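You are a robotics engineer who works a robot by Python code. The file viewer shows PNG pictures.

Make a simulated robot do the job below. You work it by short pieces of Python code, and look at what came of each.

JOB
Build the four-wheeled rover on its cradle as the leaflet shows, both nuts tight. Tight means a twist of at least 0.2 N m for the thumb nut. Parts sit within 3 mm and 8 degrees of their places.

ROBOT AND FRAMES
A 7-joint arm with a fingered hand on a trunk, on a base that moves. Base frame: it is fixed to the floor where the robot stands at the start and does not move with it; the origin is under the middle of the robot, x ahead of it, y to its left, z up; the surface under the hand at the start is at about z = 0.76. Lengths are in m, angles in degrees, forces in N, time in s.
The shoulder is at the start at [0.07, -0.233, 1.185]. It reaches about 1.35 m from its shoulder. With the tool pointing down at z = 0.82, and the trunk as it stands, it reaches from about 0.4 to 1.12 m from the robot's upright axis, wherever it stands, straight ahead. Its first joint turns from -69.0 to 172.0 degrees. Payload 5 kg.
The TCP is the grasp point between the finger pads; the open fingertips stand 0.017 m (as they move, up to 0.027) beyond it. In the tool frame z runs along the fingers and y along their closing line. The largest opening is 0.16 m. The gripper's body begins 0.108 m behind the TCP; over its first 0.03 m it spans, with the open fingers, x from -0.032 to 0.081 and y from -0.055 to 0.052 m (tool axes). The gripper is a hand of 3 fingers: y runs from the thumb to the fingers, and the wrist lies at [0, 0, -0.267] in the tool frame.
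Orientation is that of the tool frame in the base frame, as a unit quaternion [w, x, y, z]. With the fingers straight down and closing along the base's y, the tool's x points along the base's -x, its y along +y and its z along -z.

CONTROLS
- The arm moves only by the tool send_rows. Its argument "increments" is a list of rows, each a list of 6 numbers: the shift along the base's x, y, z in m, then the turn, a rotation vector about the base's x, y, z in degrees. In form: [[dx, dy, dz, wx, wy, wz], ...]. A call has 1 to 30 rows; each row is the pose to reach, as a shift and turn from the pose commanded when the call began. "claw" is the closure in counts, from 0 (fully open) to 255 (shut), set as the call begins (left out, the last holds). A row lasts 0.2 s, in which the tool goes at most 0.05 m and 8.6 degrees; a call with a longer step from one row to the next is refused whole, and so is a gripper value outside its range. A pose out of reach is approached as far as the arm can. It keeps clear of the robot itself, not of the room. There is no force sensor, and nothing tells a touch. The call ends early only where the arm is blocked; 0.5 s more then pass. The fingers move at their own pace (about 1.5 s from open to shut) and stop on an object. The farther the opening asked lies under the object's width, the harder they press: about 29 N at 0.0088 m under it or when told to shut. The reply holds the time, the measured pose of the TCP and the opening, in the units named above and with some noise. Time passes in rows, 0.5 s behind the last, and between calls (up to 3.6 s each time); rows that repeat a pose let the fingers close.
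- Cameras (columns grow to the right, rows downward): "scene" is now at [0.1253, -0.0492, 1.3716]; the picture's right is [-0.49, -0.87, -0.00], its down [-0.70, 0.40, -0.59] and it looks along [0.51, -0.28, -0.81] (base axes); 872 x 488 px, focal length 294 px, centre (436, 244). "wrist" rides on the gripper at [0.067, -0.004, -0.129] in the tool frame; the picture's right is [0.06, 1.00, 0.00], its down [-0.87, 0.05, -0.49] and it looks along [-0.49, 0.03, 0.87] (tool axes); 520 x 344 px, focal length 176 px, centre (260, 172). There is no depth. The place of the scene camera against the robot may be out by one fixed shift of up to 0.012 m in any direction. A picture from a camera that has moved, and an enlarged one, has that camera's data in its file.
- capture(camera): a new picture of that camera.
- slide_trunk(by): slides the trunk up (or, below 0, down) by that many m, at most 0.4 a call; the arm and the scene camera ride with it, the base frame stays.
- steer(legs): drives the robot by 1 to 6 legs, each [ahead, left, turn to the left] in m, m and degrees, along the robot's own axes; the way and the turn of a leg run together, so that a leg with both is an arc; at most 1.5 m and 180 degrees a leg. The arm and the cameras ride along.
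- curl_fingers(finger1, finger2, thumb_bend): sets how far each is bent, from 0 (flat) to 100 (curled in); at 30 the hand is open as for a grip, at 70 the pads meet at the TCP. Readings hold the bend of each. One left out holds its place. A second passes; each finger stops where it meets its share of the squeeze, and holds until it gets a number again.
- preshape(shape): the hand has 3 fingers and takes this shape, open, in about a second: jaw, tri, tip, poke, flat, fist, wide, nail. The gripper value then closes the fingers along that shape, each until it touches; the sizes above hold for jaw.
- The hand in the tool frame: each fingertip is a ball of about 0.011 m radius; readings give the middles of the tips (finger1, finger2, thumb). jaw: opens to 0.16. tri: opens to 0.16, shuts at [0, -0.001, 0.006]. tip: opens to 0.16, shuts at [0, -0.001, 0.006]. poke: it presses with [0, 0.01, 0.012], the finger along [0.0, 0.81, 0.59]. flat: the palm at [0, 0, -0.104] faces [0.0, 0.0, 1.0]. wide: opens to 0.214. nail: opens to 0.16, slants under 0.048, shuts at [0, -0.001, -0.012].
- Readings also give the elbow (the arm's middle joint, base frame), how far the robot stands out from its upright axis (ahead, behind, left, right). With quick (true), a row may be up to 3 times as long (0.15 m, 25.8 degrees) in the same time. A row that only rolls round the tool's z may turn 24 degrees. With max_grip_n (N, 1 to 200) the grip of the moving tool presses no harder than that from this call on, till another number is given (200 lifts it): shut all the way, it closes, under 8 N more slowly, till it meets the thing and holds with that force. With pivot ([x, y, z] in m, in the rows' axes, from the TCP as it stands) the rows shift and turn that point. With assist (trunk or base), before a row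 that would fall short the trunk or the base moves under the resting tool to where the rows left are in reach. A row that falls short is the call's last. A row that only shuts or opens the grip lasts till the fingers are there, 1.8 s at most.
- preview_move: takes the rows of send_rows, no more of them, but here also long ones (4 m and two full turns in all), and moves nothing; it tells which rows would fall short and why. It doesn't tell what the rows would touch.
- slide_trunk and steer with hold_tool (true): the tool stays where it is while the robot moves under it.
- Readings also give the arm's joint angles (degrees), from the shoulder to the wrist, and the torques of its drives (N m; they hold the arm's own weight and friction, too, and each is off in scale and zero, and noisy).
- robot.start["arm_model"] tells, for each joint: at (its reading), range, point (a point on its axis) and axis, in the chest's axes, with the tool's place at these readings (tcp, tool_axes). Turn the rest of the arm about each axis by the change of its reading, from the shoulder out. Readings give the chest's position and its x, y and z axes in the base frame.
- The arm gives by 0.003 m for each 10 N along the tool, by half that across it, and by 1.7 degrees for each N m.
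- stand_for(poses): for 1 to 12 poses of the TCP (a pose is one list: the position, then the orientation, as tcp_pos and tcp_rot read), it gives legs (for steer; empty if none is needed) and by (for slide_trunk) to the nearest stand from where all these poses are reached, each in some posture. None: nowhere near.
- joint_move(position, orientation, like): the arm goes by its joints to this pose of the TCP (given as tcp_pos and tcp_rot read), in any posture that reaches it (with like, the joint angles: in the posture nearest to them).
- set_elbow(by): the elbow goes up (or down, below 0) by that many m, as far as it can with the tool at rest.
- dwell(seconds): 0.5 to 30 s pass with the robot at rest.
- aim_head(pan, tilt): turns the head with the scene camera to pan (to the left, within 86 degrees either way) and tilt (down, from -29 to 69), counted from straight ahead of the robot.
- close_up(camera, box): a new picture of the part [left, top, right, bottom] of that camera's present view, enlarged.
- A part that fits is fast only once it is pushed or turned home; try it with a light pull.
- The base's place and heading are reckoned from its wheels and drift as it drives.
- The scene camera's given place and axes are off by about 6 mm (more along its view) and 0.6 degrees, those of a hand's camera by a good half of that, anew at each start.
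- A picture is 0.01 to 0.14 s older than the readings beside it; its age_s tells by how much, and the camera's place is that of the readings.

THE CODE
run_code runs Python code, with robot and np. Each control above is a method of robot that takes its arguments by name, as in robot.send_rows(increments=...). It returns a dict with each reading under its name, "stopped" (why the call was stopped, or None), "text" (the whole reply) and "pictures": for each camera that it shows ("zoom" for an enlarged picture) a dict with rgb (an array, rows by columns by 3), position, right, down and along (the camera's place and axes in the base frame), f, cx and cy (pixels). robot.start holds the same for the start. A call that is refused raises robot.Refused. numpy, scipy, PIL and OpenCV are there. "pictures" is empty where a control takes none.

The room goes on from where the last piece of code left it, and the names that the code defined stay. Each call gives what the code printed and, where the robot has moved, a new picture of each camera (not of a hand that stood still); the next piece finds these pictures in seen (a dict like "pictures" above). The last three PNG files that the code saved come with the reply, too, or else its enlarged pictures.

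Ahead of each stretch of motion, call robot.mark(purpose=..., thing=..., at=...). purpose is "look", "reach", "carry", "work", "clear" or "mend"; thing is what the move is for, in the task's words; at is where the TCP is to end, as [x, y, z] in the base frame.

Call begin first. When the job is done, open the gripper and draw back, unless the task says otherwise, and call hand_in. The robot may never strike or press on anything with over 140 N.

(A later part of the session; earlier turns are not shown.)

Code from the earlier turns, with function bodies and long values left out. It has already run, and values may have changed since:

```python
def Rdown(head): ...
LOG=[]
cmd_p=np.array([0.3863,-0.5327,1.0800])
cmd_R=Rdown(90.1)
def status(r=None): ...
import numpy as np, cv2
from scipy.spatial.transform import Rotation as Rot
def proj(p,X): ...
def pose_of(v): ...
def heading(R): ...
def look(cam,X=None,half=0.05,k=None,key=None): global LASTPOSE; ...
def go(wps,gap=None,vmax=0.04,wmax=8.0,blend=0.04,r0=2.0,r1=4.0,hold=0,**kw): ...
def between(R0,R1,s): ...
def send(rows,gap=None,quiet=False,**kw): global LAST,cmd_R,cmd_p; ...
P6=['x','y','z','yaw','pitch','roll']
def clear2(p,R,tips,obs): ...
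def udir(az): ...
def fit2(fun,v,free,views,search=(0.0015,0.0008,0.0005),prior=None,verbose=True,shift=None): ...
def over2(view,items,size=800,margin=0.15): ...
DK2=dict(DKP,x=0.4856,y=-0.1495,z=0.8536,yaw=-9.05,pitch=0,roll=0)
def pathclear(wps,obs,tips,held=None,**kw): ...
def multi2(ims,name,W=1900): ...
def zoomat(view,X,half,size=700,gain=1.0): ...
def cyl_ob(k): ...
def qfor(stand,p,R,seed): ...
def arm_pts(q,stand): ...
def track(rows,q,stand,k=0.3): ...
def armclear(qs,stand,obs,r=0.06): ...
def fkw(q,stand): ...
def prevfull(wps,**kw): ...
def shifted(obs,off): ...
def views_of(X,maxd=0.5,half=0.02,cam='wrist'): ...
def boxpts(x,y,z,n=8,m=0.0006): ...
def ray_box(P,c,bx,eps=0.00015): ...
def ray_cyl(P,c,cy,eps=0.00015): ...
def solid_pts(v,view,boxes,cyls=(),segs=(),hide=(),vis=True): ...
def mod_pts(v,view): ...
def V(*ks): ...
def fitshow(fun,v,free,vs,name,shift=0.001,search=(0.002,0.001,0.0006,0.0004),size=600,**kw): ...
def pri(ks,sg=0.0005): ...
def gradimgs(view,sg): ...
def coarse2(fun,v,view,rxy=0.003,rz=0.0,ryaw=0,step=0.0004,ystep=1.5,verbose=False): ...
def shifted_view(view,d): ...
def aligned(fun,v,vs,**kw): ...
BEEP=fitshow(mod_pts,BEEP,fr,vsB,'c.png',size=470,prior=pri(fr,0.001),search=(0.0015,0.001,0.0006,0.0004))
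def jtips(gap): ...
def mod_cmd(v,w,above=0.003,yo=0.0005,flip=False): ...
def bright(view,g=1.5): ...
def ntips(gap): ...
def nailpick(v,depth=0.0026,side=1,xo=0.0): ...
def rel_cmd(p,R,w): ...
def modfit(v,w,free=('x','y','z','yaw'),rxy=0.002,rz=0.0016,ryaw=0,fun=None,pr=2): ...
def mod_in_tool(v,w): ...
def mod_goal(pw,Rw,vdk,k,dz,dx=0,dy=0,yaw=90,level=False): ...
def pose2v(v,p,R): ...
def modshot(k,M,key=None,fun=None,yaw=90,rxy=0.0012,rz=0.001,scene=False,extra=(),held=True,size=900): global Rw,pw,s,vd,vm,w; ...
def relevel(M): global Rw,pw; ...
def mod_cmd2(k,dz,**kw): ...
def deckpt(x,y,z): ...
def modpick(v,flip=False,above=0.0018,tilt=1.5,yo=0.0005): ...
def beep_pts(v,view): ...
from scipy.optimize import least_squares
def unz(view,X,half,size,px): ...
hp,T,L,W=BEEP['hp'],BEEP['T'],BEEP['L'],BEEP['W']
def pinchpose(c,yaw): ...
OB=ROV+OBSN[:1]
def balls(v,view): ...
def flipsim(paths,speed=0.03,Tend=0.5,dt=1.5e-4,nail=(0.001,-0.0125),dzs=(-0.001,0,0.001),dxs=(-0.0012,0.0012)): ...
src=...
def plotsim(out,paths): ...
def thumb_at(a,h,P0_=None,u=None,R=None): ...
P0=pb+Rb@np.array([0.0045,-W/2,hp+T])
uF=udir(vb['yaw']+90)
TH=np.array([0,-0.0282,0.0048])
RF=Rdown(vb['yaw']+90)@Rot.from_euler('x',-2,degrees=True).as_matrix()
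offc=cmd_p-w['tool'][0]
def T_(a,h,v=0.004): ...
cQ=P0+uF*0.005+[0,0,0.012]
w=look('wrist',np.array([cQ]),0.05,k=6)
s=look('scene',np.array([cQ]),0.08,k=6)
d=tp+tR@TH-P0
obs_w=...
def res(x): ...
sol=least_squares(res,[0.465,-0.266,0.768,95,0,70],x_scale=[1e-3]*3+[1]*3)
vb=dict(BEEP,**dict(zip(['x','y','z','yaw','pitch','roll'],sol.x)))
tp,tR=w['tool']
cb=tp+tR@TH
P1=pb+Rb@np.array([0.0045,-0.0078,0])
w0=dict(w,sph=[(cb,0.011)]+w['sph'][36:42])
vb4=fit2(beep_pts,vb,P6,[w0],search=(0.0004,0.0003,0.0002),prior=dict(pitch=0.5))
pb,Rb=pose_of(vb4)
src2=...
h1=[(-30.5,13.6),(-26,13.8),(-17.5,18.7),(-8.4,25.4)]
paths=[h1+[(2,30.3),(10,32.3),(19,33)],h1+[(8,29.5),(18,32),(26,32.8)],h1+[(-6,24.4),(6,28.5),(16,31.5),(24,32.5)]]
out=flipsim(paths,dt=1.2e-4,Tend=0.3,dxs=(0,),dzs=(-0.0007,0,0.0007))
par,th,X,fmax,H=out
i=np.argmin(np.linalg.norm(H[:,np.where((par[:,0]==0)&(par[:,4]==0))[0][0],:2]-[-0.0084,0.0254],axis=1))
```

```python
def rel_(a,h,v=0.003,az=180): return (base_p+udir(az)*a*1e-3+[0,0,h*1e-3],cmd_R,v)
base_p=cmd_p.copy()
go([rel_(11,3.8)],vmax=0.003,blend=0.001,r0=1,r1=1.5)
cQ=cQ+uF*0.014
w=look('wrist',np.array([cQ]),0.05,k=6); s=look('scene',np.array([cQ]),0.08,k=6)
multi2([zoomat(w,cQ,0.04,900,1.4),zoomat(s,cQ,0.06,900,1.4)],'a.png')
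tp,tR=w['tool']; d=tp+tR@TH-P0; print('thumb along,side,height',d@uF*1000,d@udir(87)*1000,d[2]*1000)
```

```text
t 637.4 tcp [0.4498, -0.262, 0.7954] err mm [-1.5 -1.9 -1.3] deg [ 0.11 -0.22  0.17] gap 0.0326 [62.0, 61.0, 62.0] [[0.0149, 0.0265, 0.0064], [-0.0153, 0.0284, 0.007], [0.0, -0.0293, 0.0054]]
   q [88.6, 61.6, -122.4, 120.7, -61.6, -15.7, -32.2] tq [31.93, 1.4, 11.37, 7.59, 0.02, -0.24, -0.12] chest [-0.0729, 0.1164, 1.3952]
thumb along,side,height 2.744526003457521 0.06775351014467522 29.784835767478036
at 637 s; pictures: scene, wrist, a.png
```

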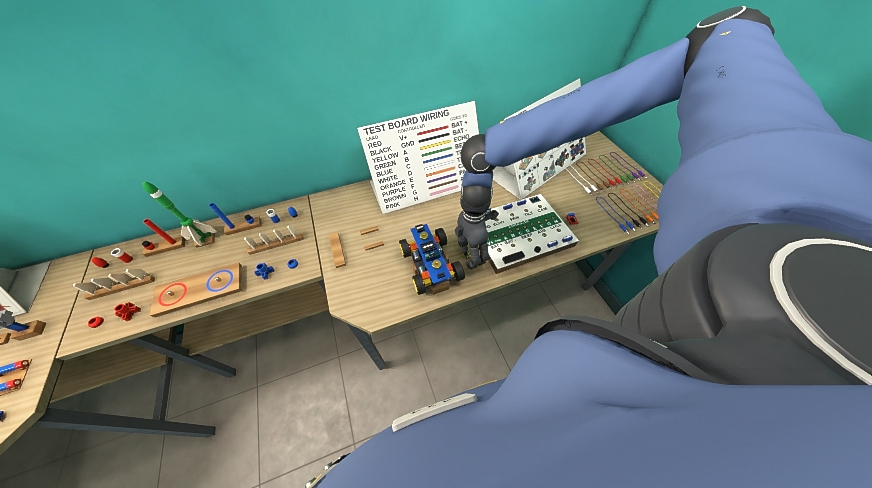

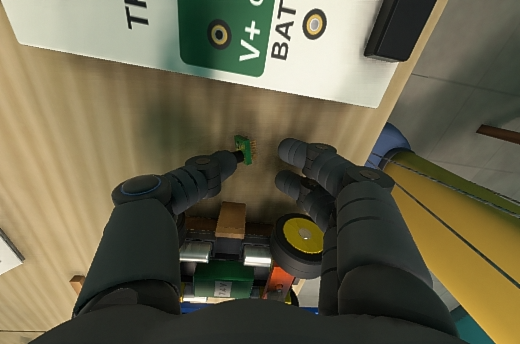

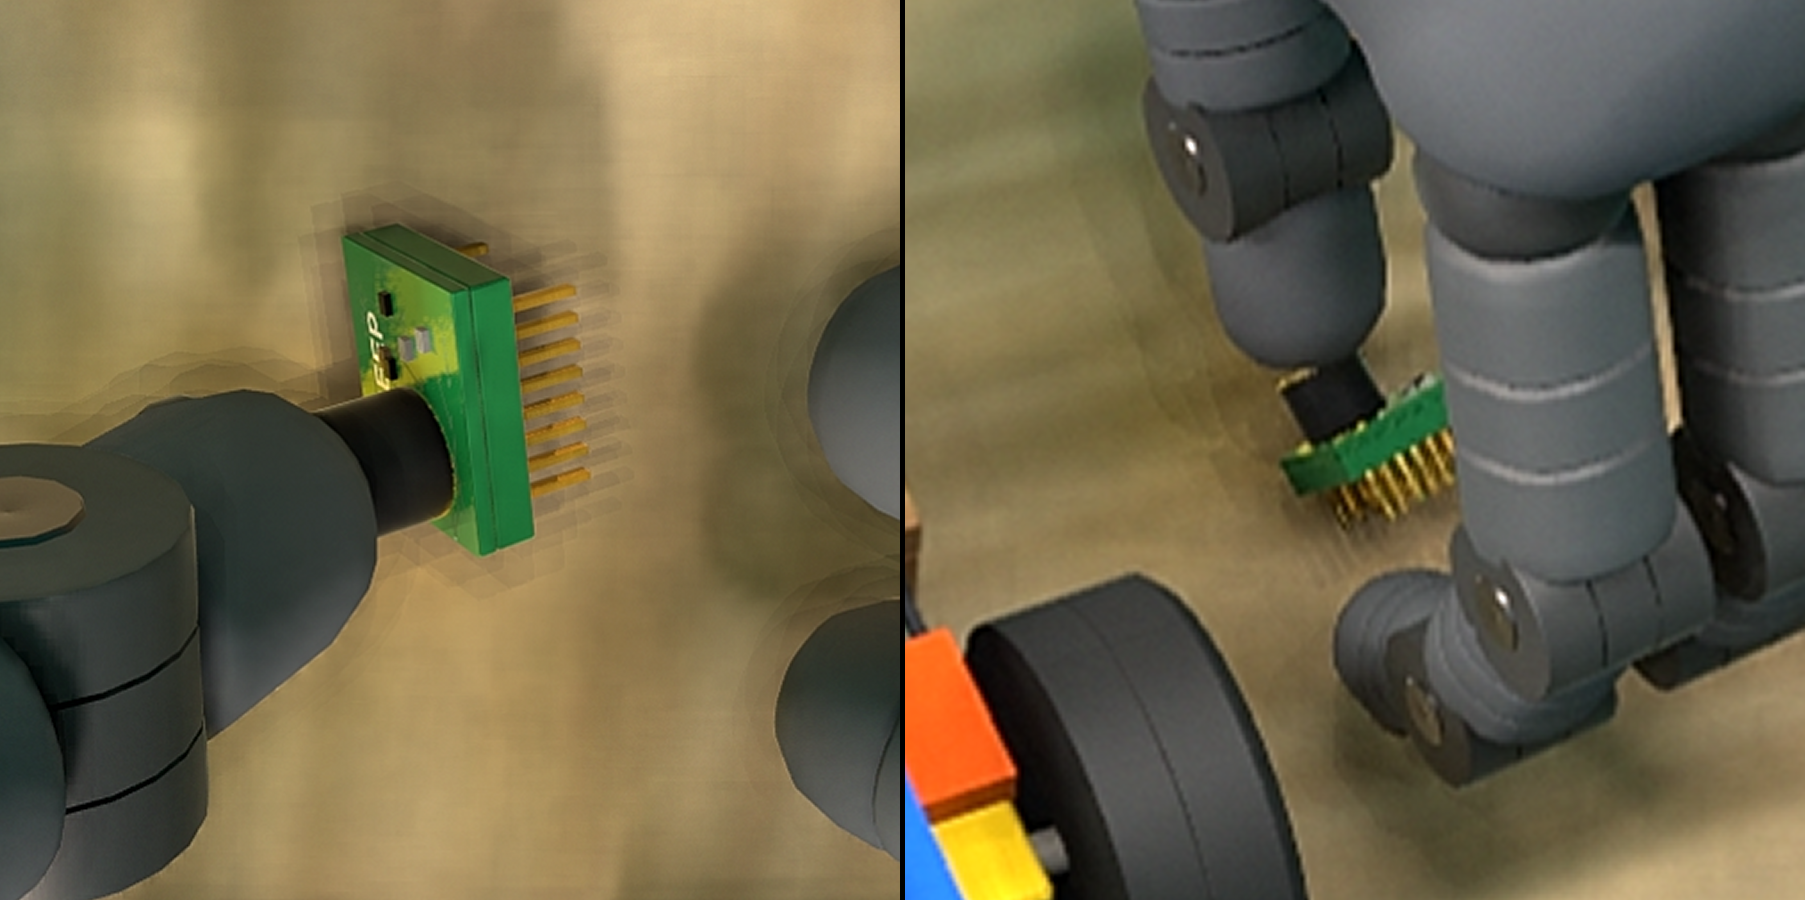

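```python
obs_w=[((-L/2,W/2,hp),(511,278)),((L/2,W/2,hp),(534,539)),((-L/2,W/2,hp+T),(455,293)),((L/2,W/2,hp+T),(480,556)),((-L/2,-W/2,hp),(396,225)),((-L/2,-W/2,hp+T),(343,237)),((-3.5*0.00254,0.0075,0),(576,289)),((3.5*0.00254,0.0075,0),(589,475)),((-3.5*0.00254,-0.0075,0),(487,247))]
sol=least_squares(res,[0.455,-0.266,0.766,95,0,58],x_scale=[1e-3]*3+[1]*3); print(sol.x,np.round(sol.fun,1))
vb=dict(BEEP,**dict(zip(['x','y','z','yaw','pitch','roll'],sol.x)))
pb,Rb=pose_of(vb); tp,tR=w['tool']; cb=tp+tR@TH; print('thumb in module frame',(Rb.T@(cb-pb)*1000).round(1))
P1=pb+Rb@np.array([0.0045,-0.0078,0]); print('pivot',P1,(P1-P0)@uF*1000)
```

```text
[ 0.4548 -0.2675  0.7669 94.4151 -0.2165 59.059 ] [ 1.3 -0.4  2.3  0.7 -0.5  0.1  2.   1.6  3.2 -1.6  1.8 -0.7 -4.3 -0.8 -3.   1.8 -2.7 -0.5 -0.2 -0.4]
thumb in module frame [ 3.8  7.5 32.4]
pivot [ 0.4584 -0.2626  0.7603] 22.614744615035217
at 637 s; pictures: none, as the robot has not moved
```

```python
base_p=cmd_p.copy()
go([rel_(7,1.5,az=183),rel_(14,2.5,az=183),rel_(18.5,2.9,az=183)],vmax=0.003,blend=0.001,r0=1,r1=1.5)
cQ=cQ+uF*0.010
w=look('wrist',np.array([cQ]),0.05,k=6); s=look('scene',np.array([cQ]),0.08,k=6)
multi2([zoomat(w,cQ,0.04,900,1.4),zoomat(s,cQ,0.06,900,1.4)],'a.png')
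tp,tR=w['tool']; d=tp+tR@TH-P0; print('thumb along,side,height',d@uF*1000,d@udir(87)*1000,d[2]*1000)
```

```text
t 639.3 tcp [0.4327, -0.2628, 0.7993] err mm [-0.1 -1.7 -0.3] deg [ 0.11 -0.22  0.09] gap 0.0332 [62.0, 61.0, 62.0] [[0.0149, 0.0265, 0.0064], [-0.0153, 0.0284, 0.007], [0.0, -0.0293, 0.0054]]
   q [88.4, 62.9, -122.5, 122.9, -62.0, -16.9, -31.6] tq [31.25, 1.55, 11.45, 7.87, 0.18, -0.23, -0.2] chest [-0.0731, 0.1164, 1.3952]
thumb along,side,height 20.680078769021723 -2.054177955687949 32.85954658211521
at 639 s; pictures: scene, wrist, a.png
```

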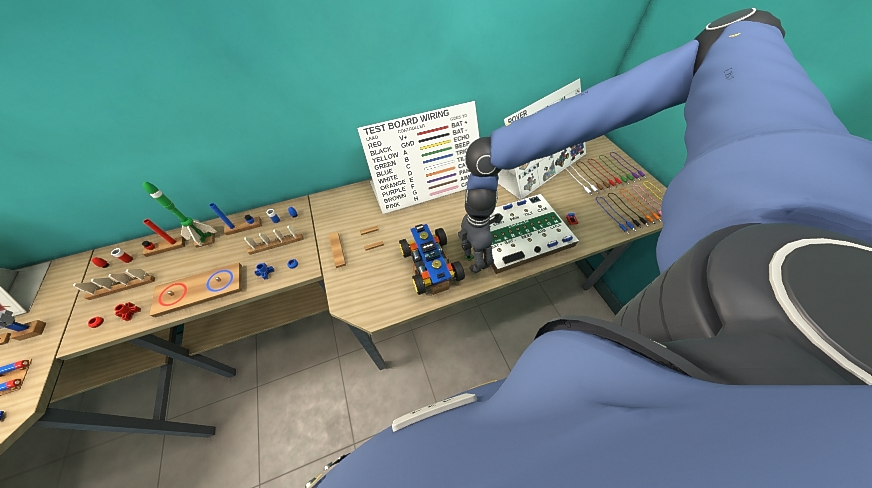

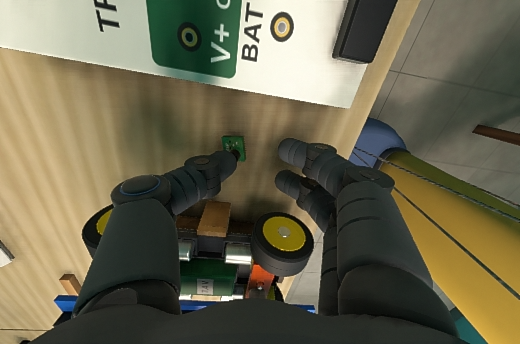

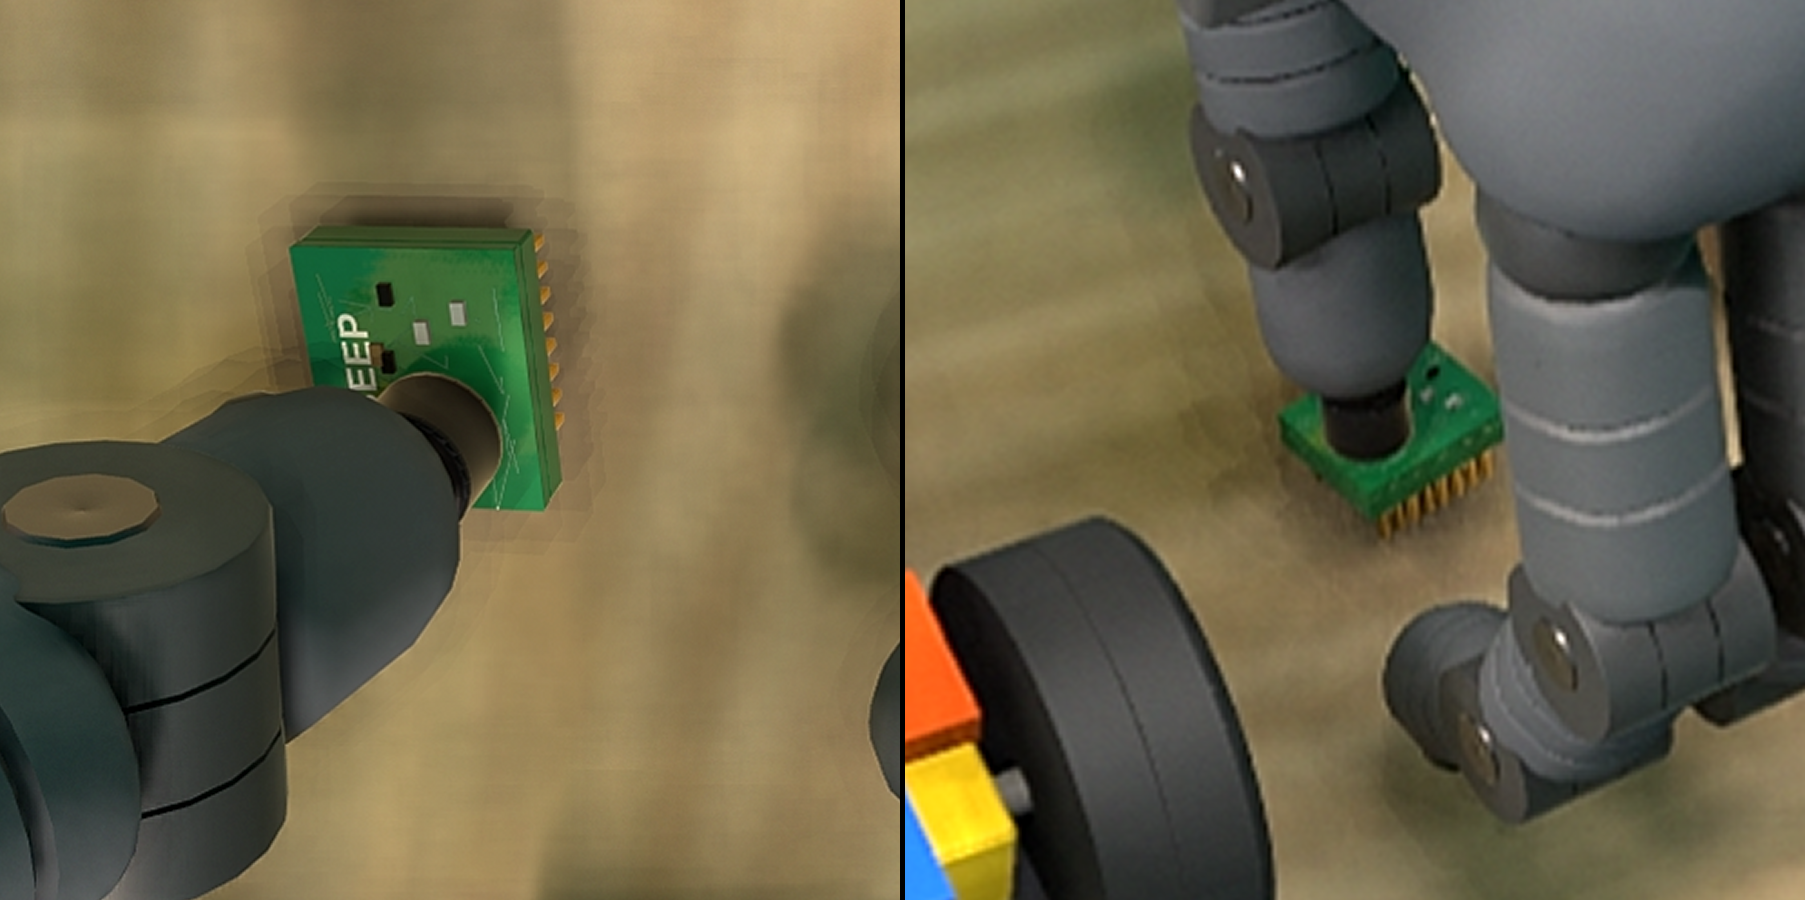

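```python
pN=np.array([0.451,-0.268,0.836]); RN=Rdown(184.5)
print(clear2(pN,RN,jtips(0.16),OB))
robot.mark(purpose='reach',thing='BEEP module',at=[0.451,-0.268,0.769])
go([(cmd_p+[-0.0015,0,0.006],cmd_R,0.004),(pN,RN)],vmax=0.02,blend=0.003)
LAST=robot.preshape(shape='nail'); LOG.append(LAST); status()
X0=np.array([0.451,-0.268,0.77])
w=look('wrist',np.array([X0]),0.03,k=6); s=look('scene',np.array([X0]),0.05,k=6)
v=dict(BEEP,x=0.451,y=-0.2675,z=0.7603,yaw=94.5,pitch=0,roll=0)
vB=modfit(v,w,('x','y','yaw'),rxy=0.004,rz=0,ryaw=6,fun=beep_pts)
multi2([over2(bright(w),[(beep_pts,vB)],900,0.4),over2(bright(s),[(beep_pts,vB)],800,0.6)],'a.png')
```

```text
[48, 65, 53, 178, 22, 146, 28]
t 641.0 tcp [0.4512, -0.2695, 0.8352] err mm [ 0.2 -1.5 -0.8] deg [0.07 0.25 0.12] gap 0.0334 [62.0, 61.0, 62.0] [[0.0149, 0.0265, 0.0064], [-0.0153, 0.0284, 0.007], [0.0, -0.0293, 0.0054]]
   q [91.7, 64.4, -120.9, 124.1, -64.8, -15.4, -38.6] tq [31.15, -0.29, 11.86, 7.21, 0.07, -0.27, -0.13] chest [-0.073, 0.1163, 1.3952]
t 641.9 tcp [0.451, -0.2696, 0.8349] err mm [-0.  -1.6 -1.1] deg [ 0.07  0.25 -0.04] gap 0.159 [31.0, 31.0, 32.0] [[0.0149, 0.0886, 0.0075], [-0.0149, 0.0884, 0.0066], [0.0011, -0.0892, 0.0061]]
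   q [91.6, 64.4, -120.9, 124.1, -64.8, -15.5, -38.5] tq [31.34, -0.39, 11.98, 7.15, 0.0, -0.2, -0.2] chest [-0.0731, 0.1163, 1.3952]
x=0.44906(0.02) y=-0.26665(0.02) yaw=95.02(0.14) | [(100, 0.047)]
at 642 s; pictures: scene, wrist, a.png
```

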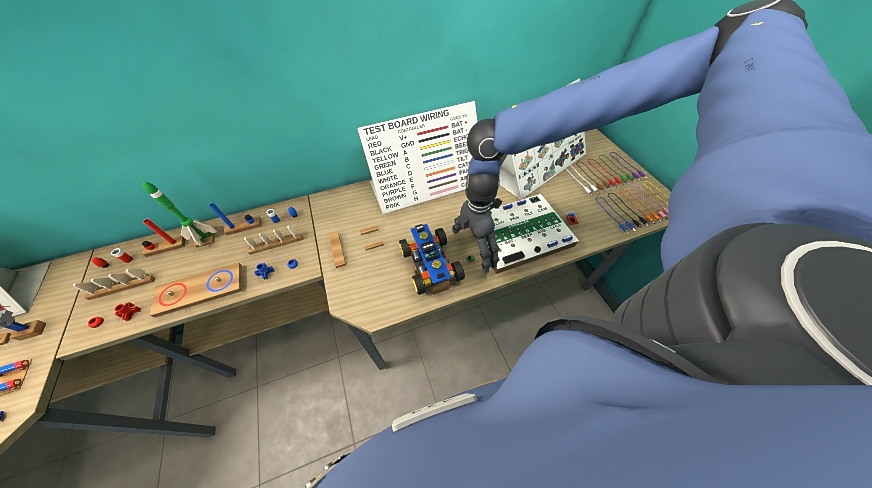

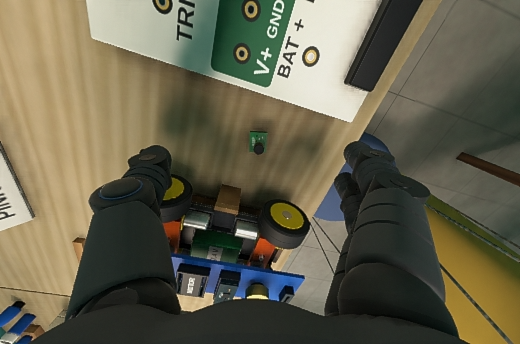

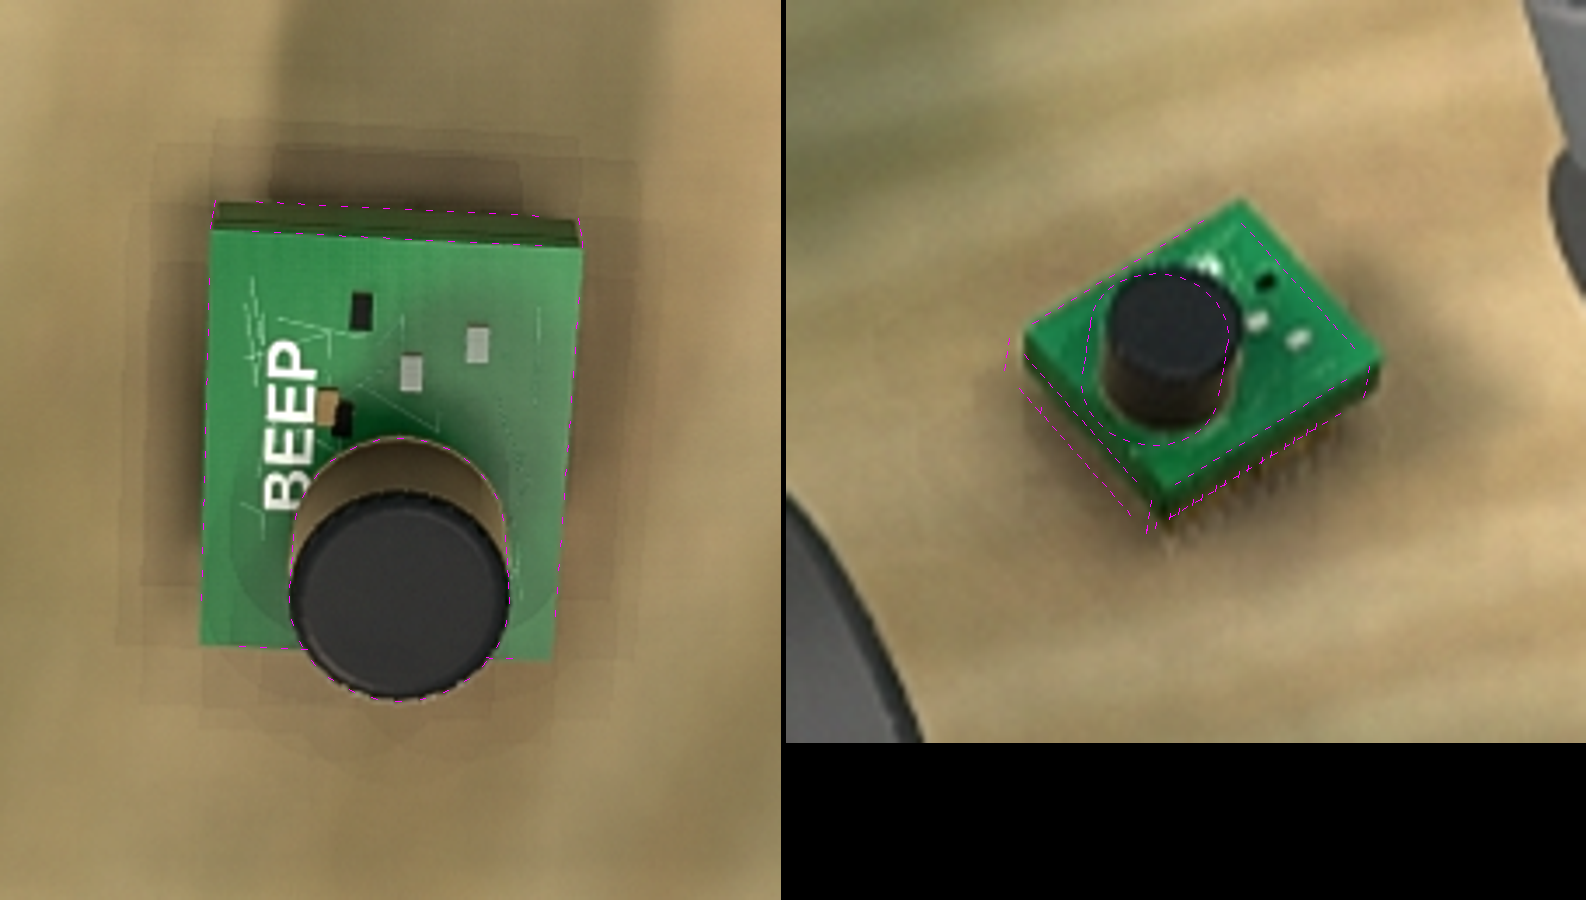

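```python
pK,RK=nailpick(vB,0.0034); p,R=rel_cmd(pK,RK,w); print(pK,p,clear2(pK,RK,ntips(0.026),OB))
robot.mark(purpose='reach',thing='BEEP module',at=[float(x) for x in pK])
go([(p+[0,0,0.040],R,0.006),(p+[0,0,0.008],R,0.010)],gap=0.026,max_grip_n=30,blend=0.002)
X0=np.array([vB['x'],vB['y'],0.77])
w=look('wrist',np.array([X0]),0.035,k=6)
vB=modfit(vB,w,('x','y','z','yaw'),rxy=0.002,rz=0.001,fun=beep_pts); mod_in_tool(vB,w)
w0=dict(w,sph=[(np.array([0,0,0.]),0.001)])
multi2([over2(bright(w0),[(beep_pts,vB),(balls,dict(tips=ntips(0.026)))],1000,0.15)],'a.png')
```

```text
[ 0.4491 -0.2666  0.7684] [ 0.4502 -0.2671  0.7687] [46, 65, 37, 159, 22, 147, 12]
t 644.6 tcp [0.4501, -0.2689, 0.7767] err mm [-0.1 -1.8  0. ] deg [ 0.07  0.12 -0.01] gap 0.0276 [69.0, 69.0, 54.0] [[0.0154, 0.0231, -0.0117], [-0.0153, 0.0227, -0.0114], [0.0005, -0.024, -0.0141]]
   q [86.1, 62.4, -122.1, 120.1, -59.2, -19.1, -41.9] tq [32.37, 2.65, 11.34, 7.98, 0.17, -0.37, -0.15] chest [-0.073, 0.1163, 1.3956]
x=0.44837(0.02) y=-0.26865(0.06) z=0.76138(0.13) yaw=94.94(0.11) | [(103, 0.047)] 
board top centre in tool mm [0.1  0.14 3.53] turn about tool xyz [-0.09 -0.1  -0.02]
at 645 s; pictures: scene, wrist, a.png
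```

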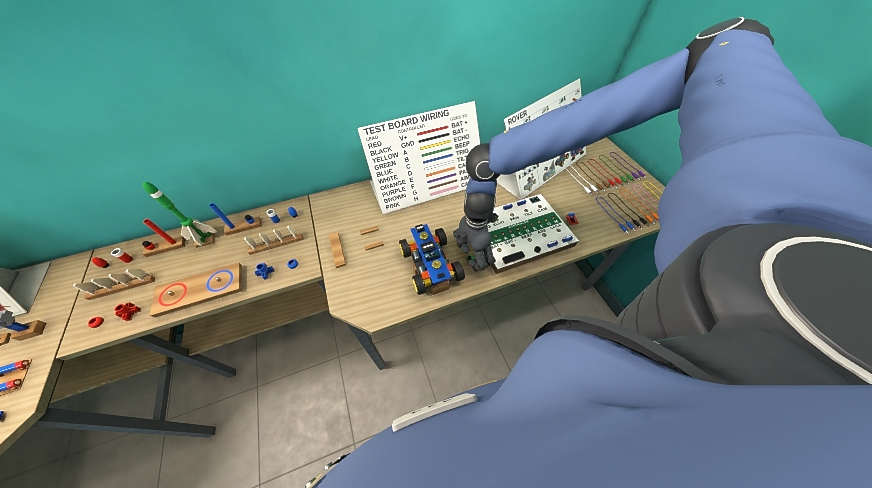

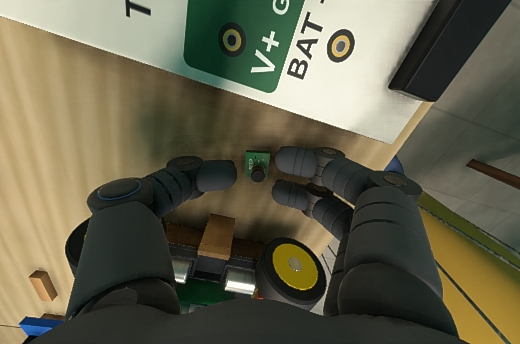

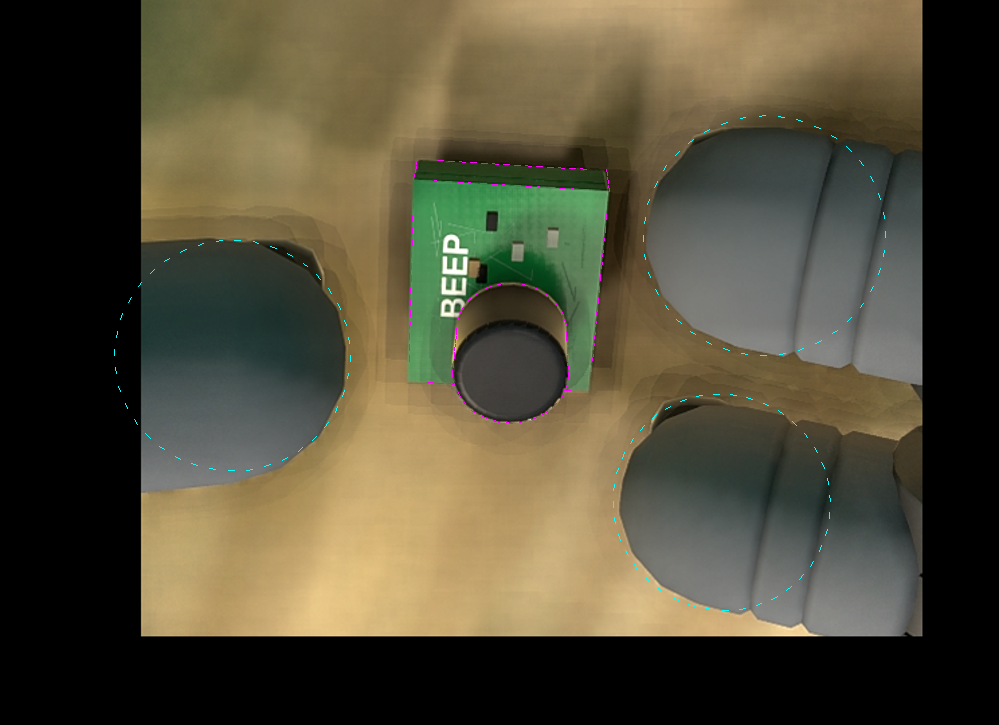

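```python
go([(cmd_p+[0,0,-0.0077],cmd_R)],vmax=0.004,r1=2)
w=look('wrist',np.array([X0]),0.035,k=6)
vB=modfit(vB,w,('x','y','z','yaw'),rxy=0.0015,rz=0.001,fun=beep_pts); mod_in_tool(vB,w)
def nails(v,view):
    tp,tR=view['tool']; P=[];Tn=[]
    for t in v['tips']:
        for dx in np.linspace(-0.005,0.005,9): P.append(tp+tR@np.array([t[0]+dx,t[1]-np.sign(t[1])*0.008,t[2]+0.011])); Tn.append(tR[:,0])
    return np.array(P),np.array(Tn),np.ones(len(P),bool)
w0=dict(w,sph=[(np.array([0,0,0.]),0.001)])
multi2([over2(bright(w0),[(beep_pts,vB),(nails,dict(tips=ntips(0.0275)))],1000,0.15),zoomat(w,X0,0.028,900,2.0)],'a.png')
```

```text
t 645.5 tcp [0.4495, -0.2678, 0.7688] err mm [-0.7 -0.7 -0.2] deg [-0.01  0.2  -0.17] gap 0.0256 [69.0, 69.0, 54.0] [[0.0154, 0.0231, -0.0117], [-0.0153, 0.0227, -0.0114], [0.0004, -0.0243, -0.0133]]
   q [85.5, 61.9, -122.7, 119.5, -58.1, -19.5, -42.3] tq [33.12, 3.7, 11.46, 8.33, 0.16, -0.37, -0.21] chest [-0.0731, 0.1172, 1.3971]
x=0.44841(0.02) y=-0.26777(0.06) z=0.75938(0.12) yaw=94.95(0.10) | [(102, 0.039)] 
board top centre in tool mm [ 0.48 -0.11 -3.45] turn about tool xyz [-0.03 -0.08 -0.04]
at 646 s; pictures: scene, wrist, a.png
```

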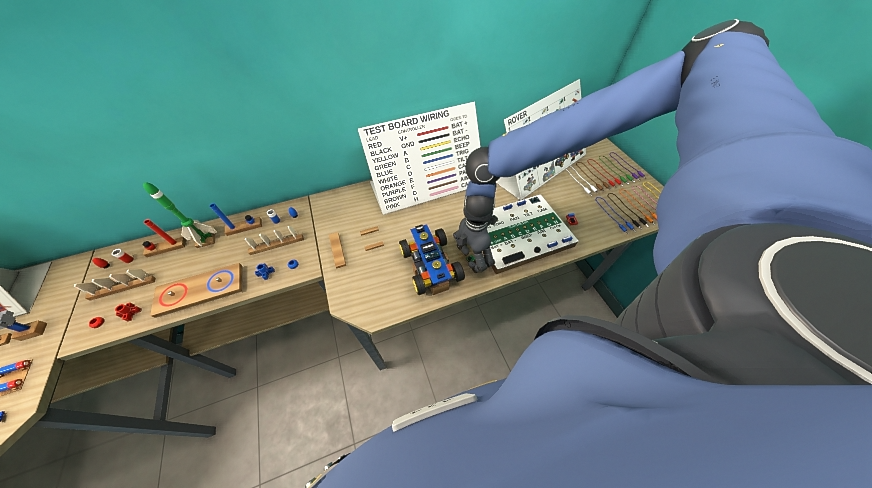

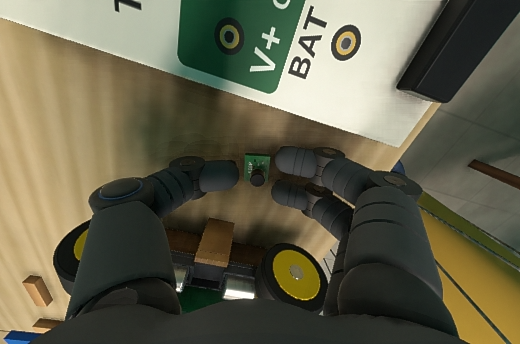

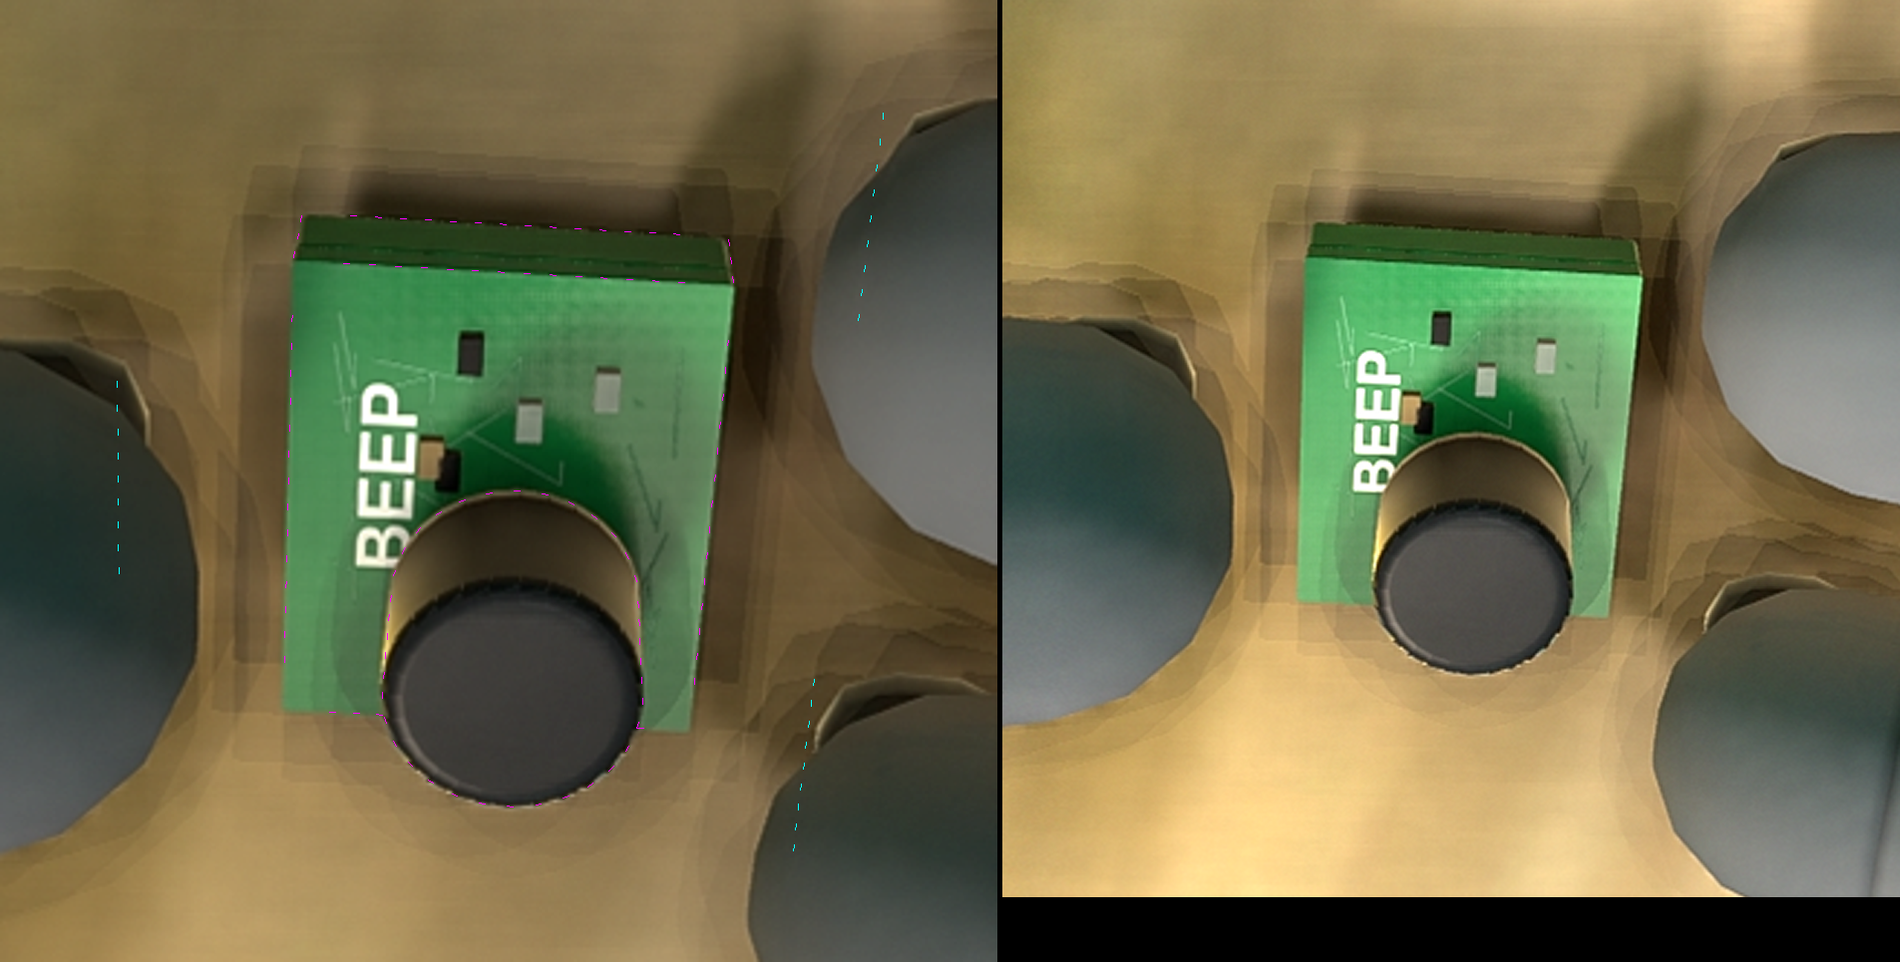

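```python
print([ (r['clock'],r['finger_gap']) for r in LOG if 586<r['clock']<612][:6])
pp=cmd_p+cmd_R[:,0]*0.0003+[0,0,-0.0002]
send([(pp,cmd_R)]*5,gap=0.004,max_grip_n=6)
w=look('wrist',np.array([X0]),0.035,k=6)
vm=modfit(vB,w,P6,rxy=0.002,rz=0.001,fun=beep_pts); pw,Rw,top=mod_in_tool(vm,w)
w0=dict(w,sph=[(np.array([0,0,0.]),0.001)])
s=look('scene',np.array([X0]),0.05,k=6)
multi2([over2(bright(w0),[(beep_pts,vm)],950,0.6),zoomat(s,X0,0.04,900,1.6)],'a.png')
```

```text
[(587.1, 0.0536), (588.0, 0.159), (590.7, 0.0307), (592.1, 0.023), (593.7, 0.0098), (597.8, 0.009)]
t 647.5 tcp [0.4497, -0.2681, 0.7684] err mm [-0.5 -0.7 -0.4] deg [ 0.07  0.12 -0.01] gap 0.0117 [72.0, 72.0, 57.0] [[0.0158, 0.0161, -0.012], [-0.015, 0.0155, -0.0118], [0.0004, -0.0189, -0.0128]]
   q [85.4, 61.9, -122.7, 119.4, -58.1, -19.5, -42.4] tq [32.14, 2.99, 11.2, 8.05, 0.05, -0.29, -0.17] chest [-0.0732, 0.1172, 1.3971]
x=0.44992(0.10) y=-0.26727(0.17) z=0.75964(0.18) yaw=95.58(0.27) pitch=-0.05(0.43) roll=1.15(0.41) | [(60, 0.041)] 
board top centre in tool mm [-0.15 -1.68 -4.19] turn about tool xyz [-1.21 -0.1  -0.66]
at 648 s; pictures: scene, wrist, a.png
```

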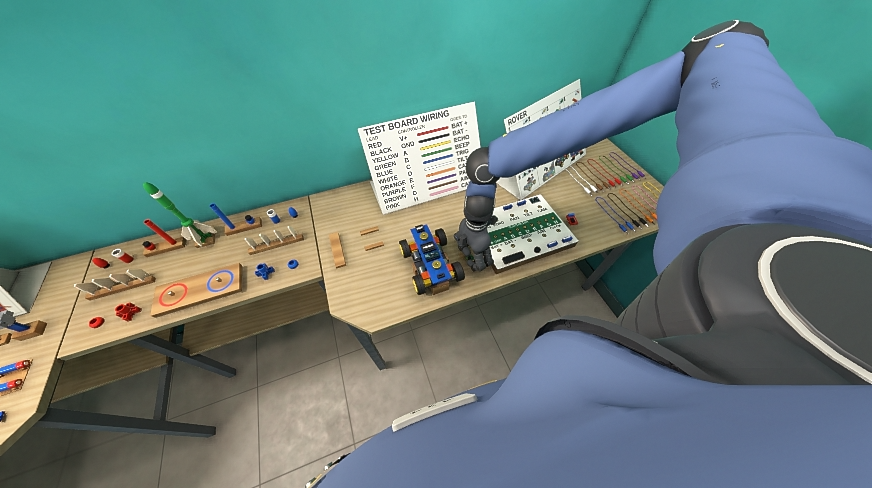

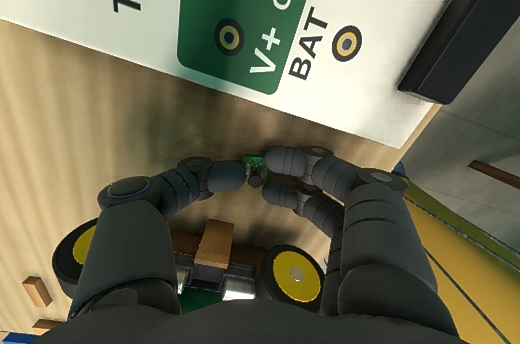

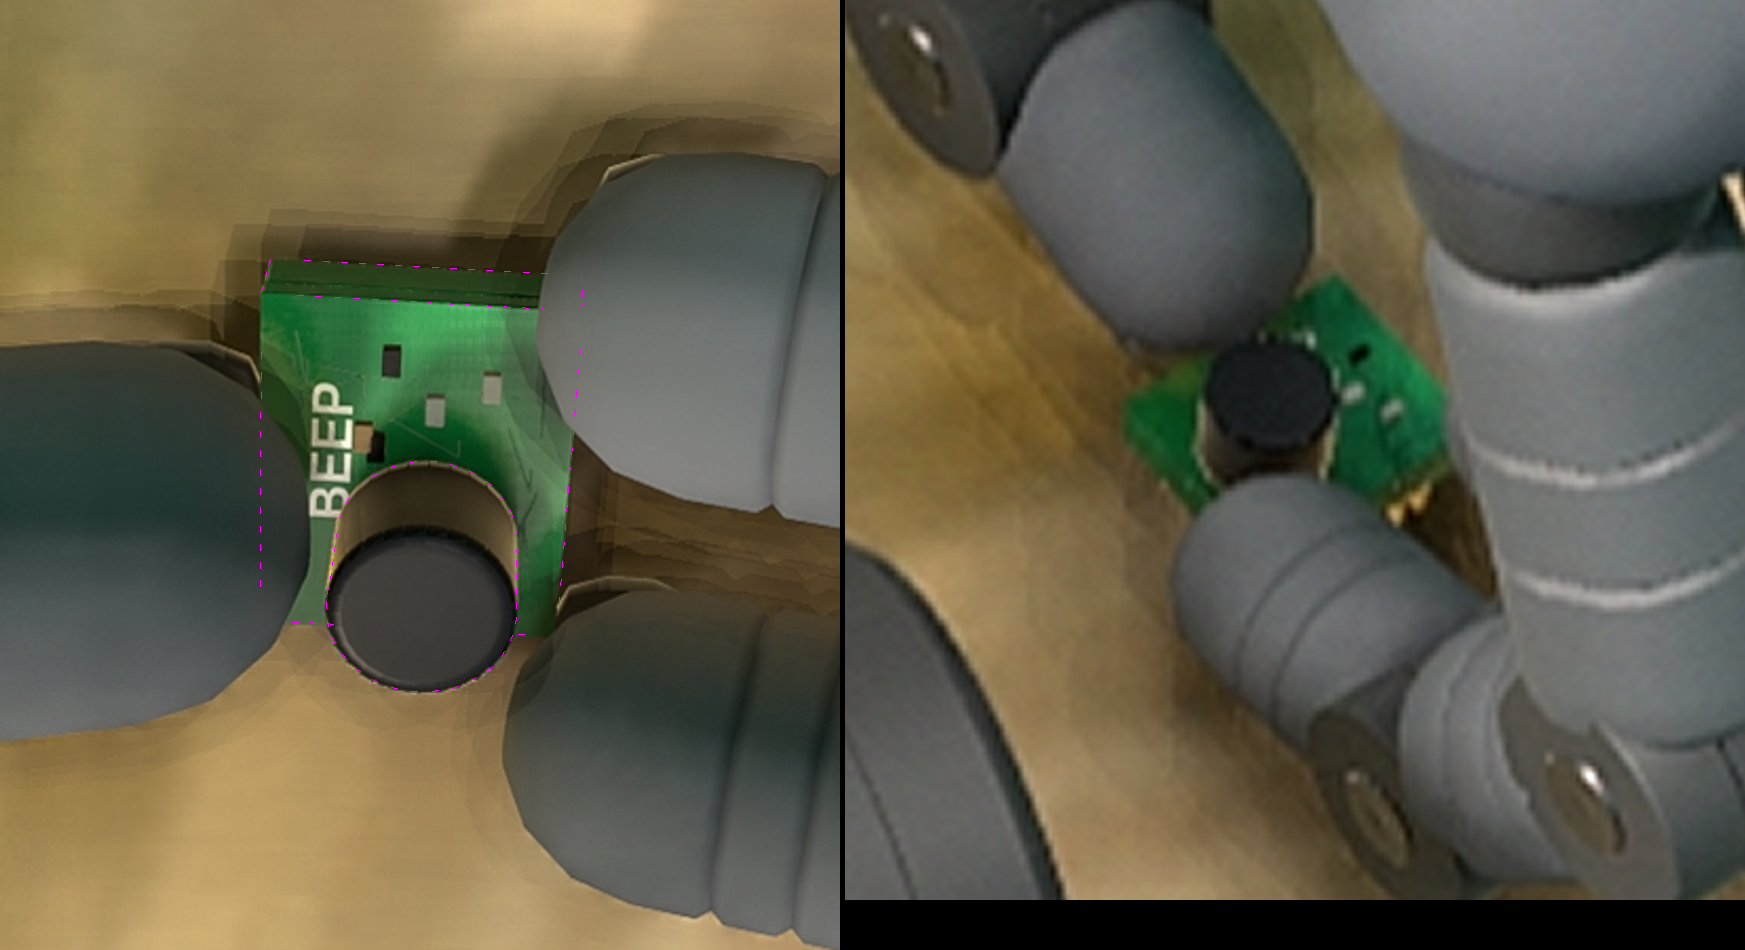

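```python
pg,Rg=mod_goal(pw,Rw,DK2,'b',0.008,level=True); print(pg,heading(Rg))
robot.mark(purpose='carry',thing='BEEP module',at=[float(x) for x in pg])
go([(cmd_p+[0,0,0.007],cmd_R)],vmax=0.004,r1=2,gap=0.002,max_grip_n=8)
w=look('wrist',np.array([X0+[0,0,0.007]]),0.035,k=6); tp,tR=w['tool']
vm=modfit(pose2v(BEEP,tp+tR@pw,tR@Rw),w,P6,rxy=0.0015,rz=0.001,fun=beep_pts); pw,Rw,top=mod_in_tool(vm,w)
w0=dict(w,sph=[(np.array([0,0,0.]),0.001)])
multi2([over2(bright(w0),[(beep_pts,vm)],800,0.6)],'a.png')
```

```text
[ 0.5726 -0.1529  0.882 ] 170.7423533140902
t 648.5 tcp [0.449, -0.2692, 0.7754] err mm [-1.2 -1.8 -0.4] deg [ 0.07  0.12 -0.01] gap 0.0114 [72.0, 72.0, 57.0] [[0.0158, 0.0161, -0.012], [-0.0148, 0.0158, -0.0112], [0.0004, -0.0189, -0.0128]]
   q [86.0, 62.3, -122.4, 120.0, -58.8, -19.3, -42.1] tq [32.18, 2.38, 11.22, 7.08, 0.04, -0.28, -0.06] chest [-0.0733, 0.1171, 1.3971]
x=0.44980(0.10) y=-0.26937(0.18) z=0.76773(0.20) yaw=95.17(0.30) pitch=1.63(0.41) roll=0.45(0.38) | [(60, 0.031)] 
board top centre in tool mm [ 0.15 -1.65 -4.62] turn about tool xyz [-0.58  1.53 -0.26]
at 649 s; pictures: scene, wrist, a.png
```

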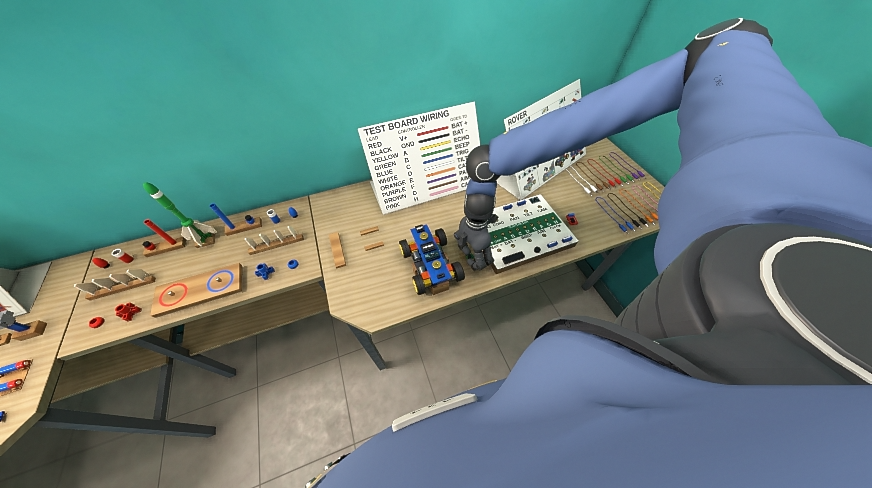

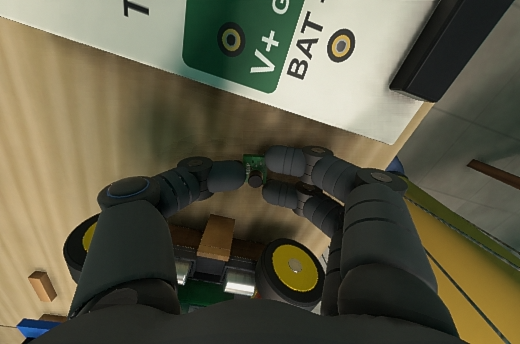

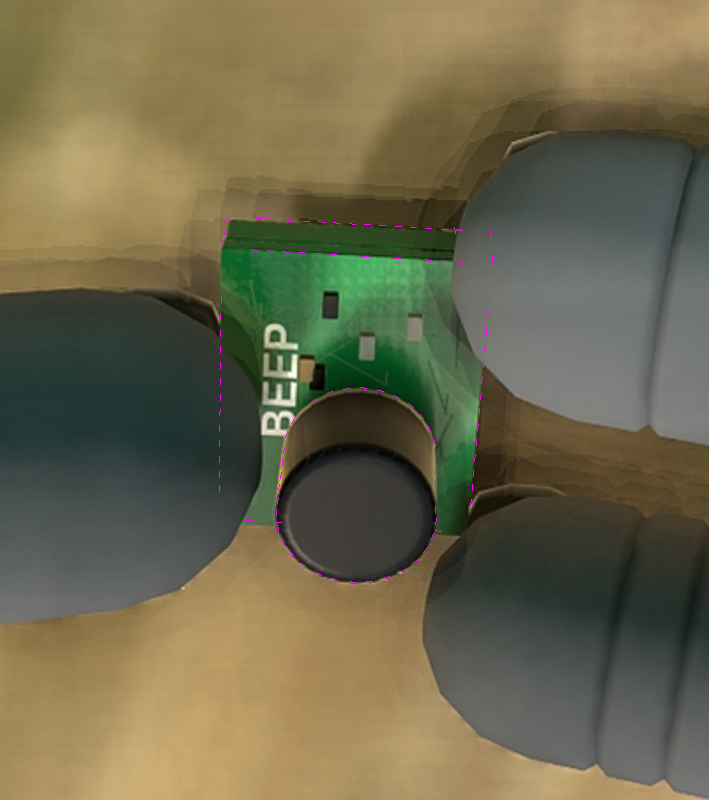

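```python
relevel(BEEP); pg,Rg=mod_goal(pw,Rw,DK2,'b',0.0065,level=True); pg,Rg=rel_cmd(pg,Rg,w)
wps=[(np.array([0.455,-0.267,0.83]),between(cmd_R,Rg,0.25)),(np.array([0.50,-0.245,0.89]),between(cmd_R,Rg,0.7)),(pg+[-0.006,-0.008,0.018],Rg),(pg,Rg,0.01)]
c=pathclear(wps,OB,ntips(0.012),held=[(np.array([0,0,0.]),0.014)],vmax=0.03,blend=0.012); print(c.min(0),c[:,1]); print(prevfull(wps))
go(wps,vmax=0.03,blend=0.012)
d,e=modshot('b',BEEP,key='wb1',fun=beep_pts,scene=True)
```

```text
[ 35  -6  34 112  24  48  16] [70 71 72 67 58 49 32 16 11 10  2 -3 -5 -6]
(12, 'every row is in reach')
t 651.5 tcp [0.5738, -0.1537, 0.8809] err mm [-0.8 -2.7  0.1] deg [ 0.22 -0.13  0.23] gap 0.0114 [72.0, 72.0, 57.0] [[0.0158, 0.0161, -0.012], [-0.0148, 0.0158, -0.0112], [0.0004, -0.0189, -0.0128]]
   q [91.8, 47.9, -114.0, 114.0, -68.6, -8.3, -17.2] tq [42.66, 0.36, 13.84, 5.35, 0.2, -0.29, -0.17] chest [-0.0718, 0.1175, 1.4044]
x=0.57482(0.09) y=-0.15250(0.15) z=0.87201(0.20) yaw=81.80(0.25) pitch=-0.15(0.34) roll=-0.30(0.40) | [(58, 0.031)] 
board top centre in tool mm [ 0.19 -1.77 -5.02] turn about tool xyz [ 0.22 -0.08 -0.38]
x=0.4842(0.04) y=-0.1400(0.06) z=0.8521(0.14) yaw=-8.45(0.03) pitch=-0.30(0.09) roll=0.23(0.23) | n,med mm [(279, 0.06)]
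pin tips from socket mm [0.66 1.07 6.59] turn about deck xyz [-0.08 -0.    0.24] | board gap 13.09
at 652 s; pictures: scene, wrist, a.png
```

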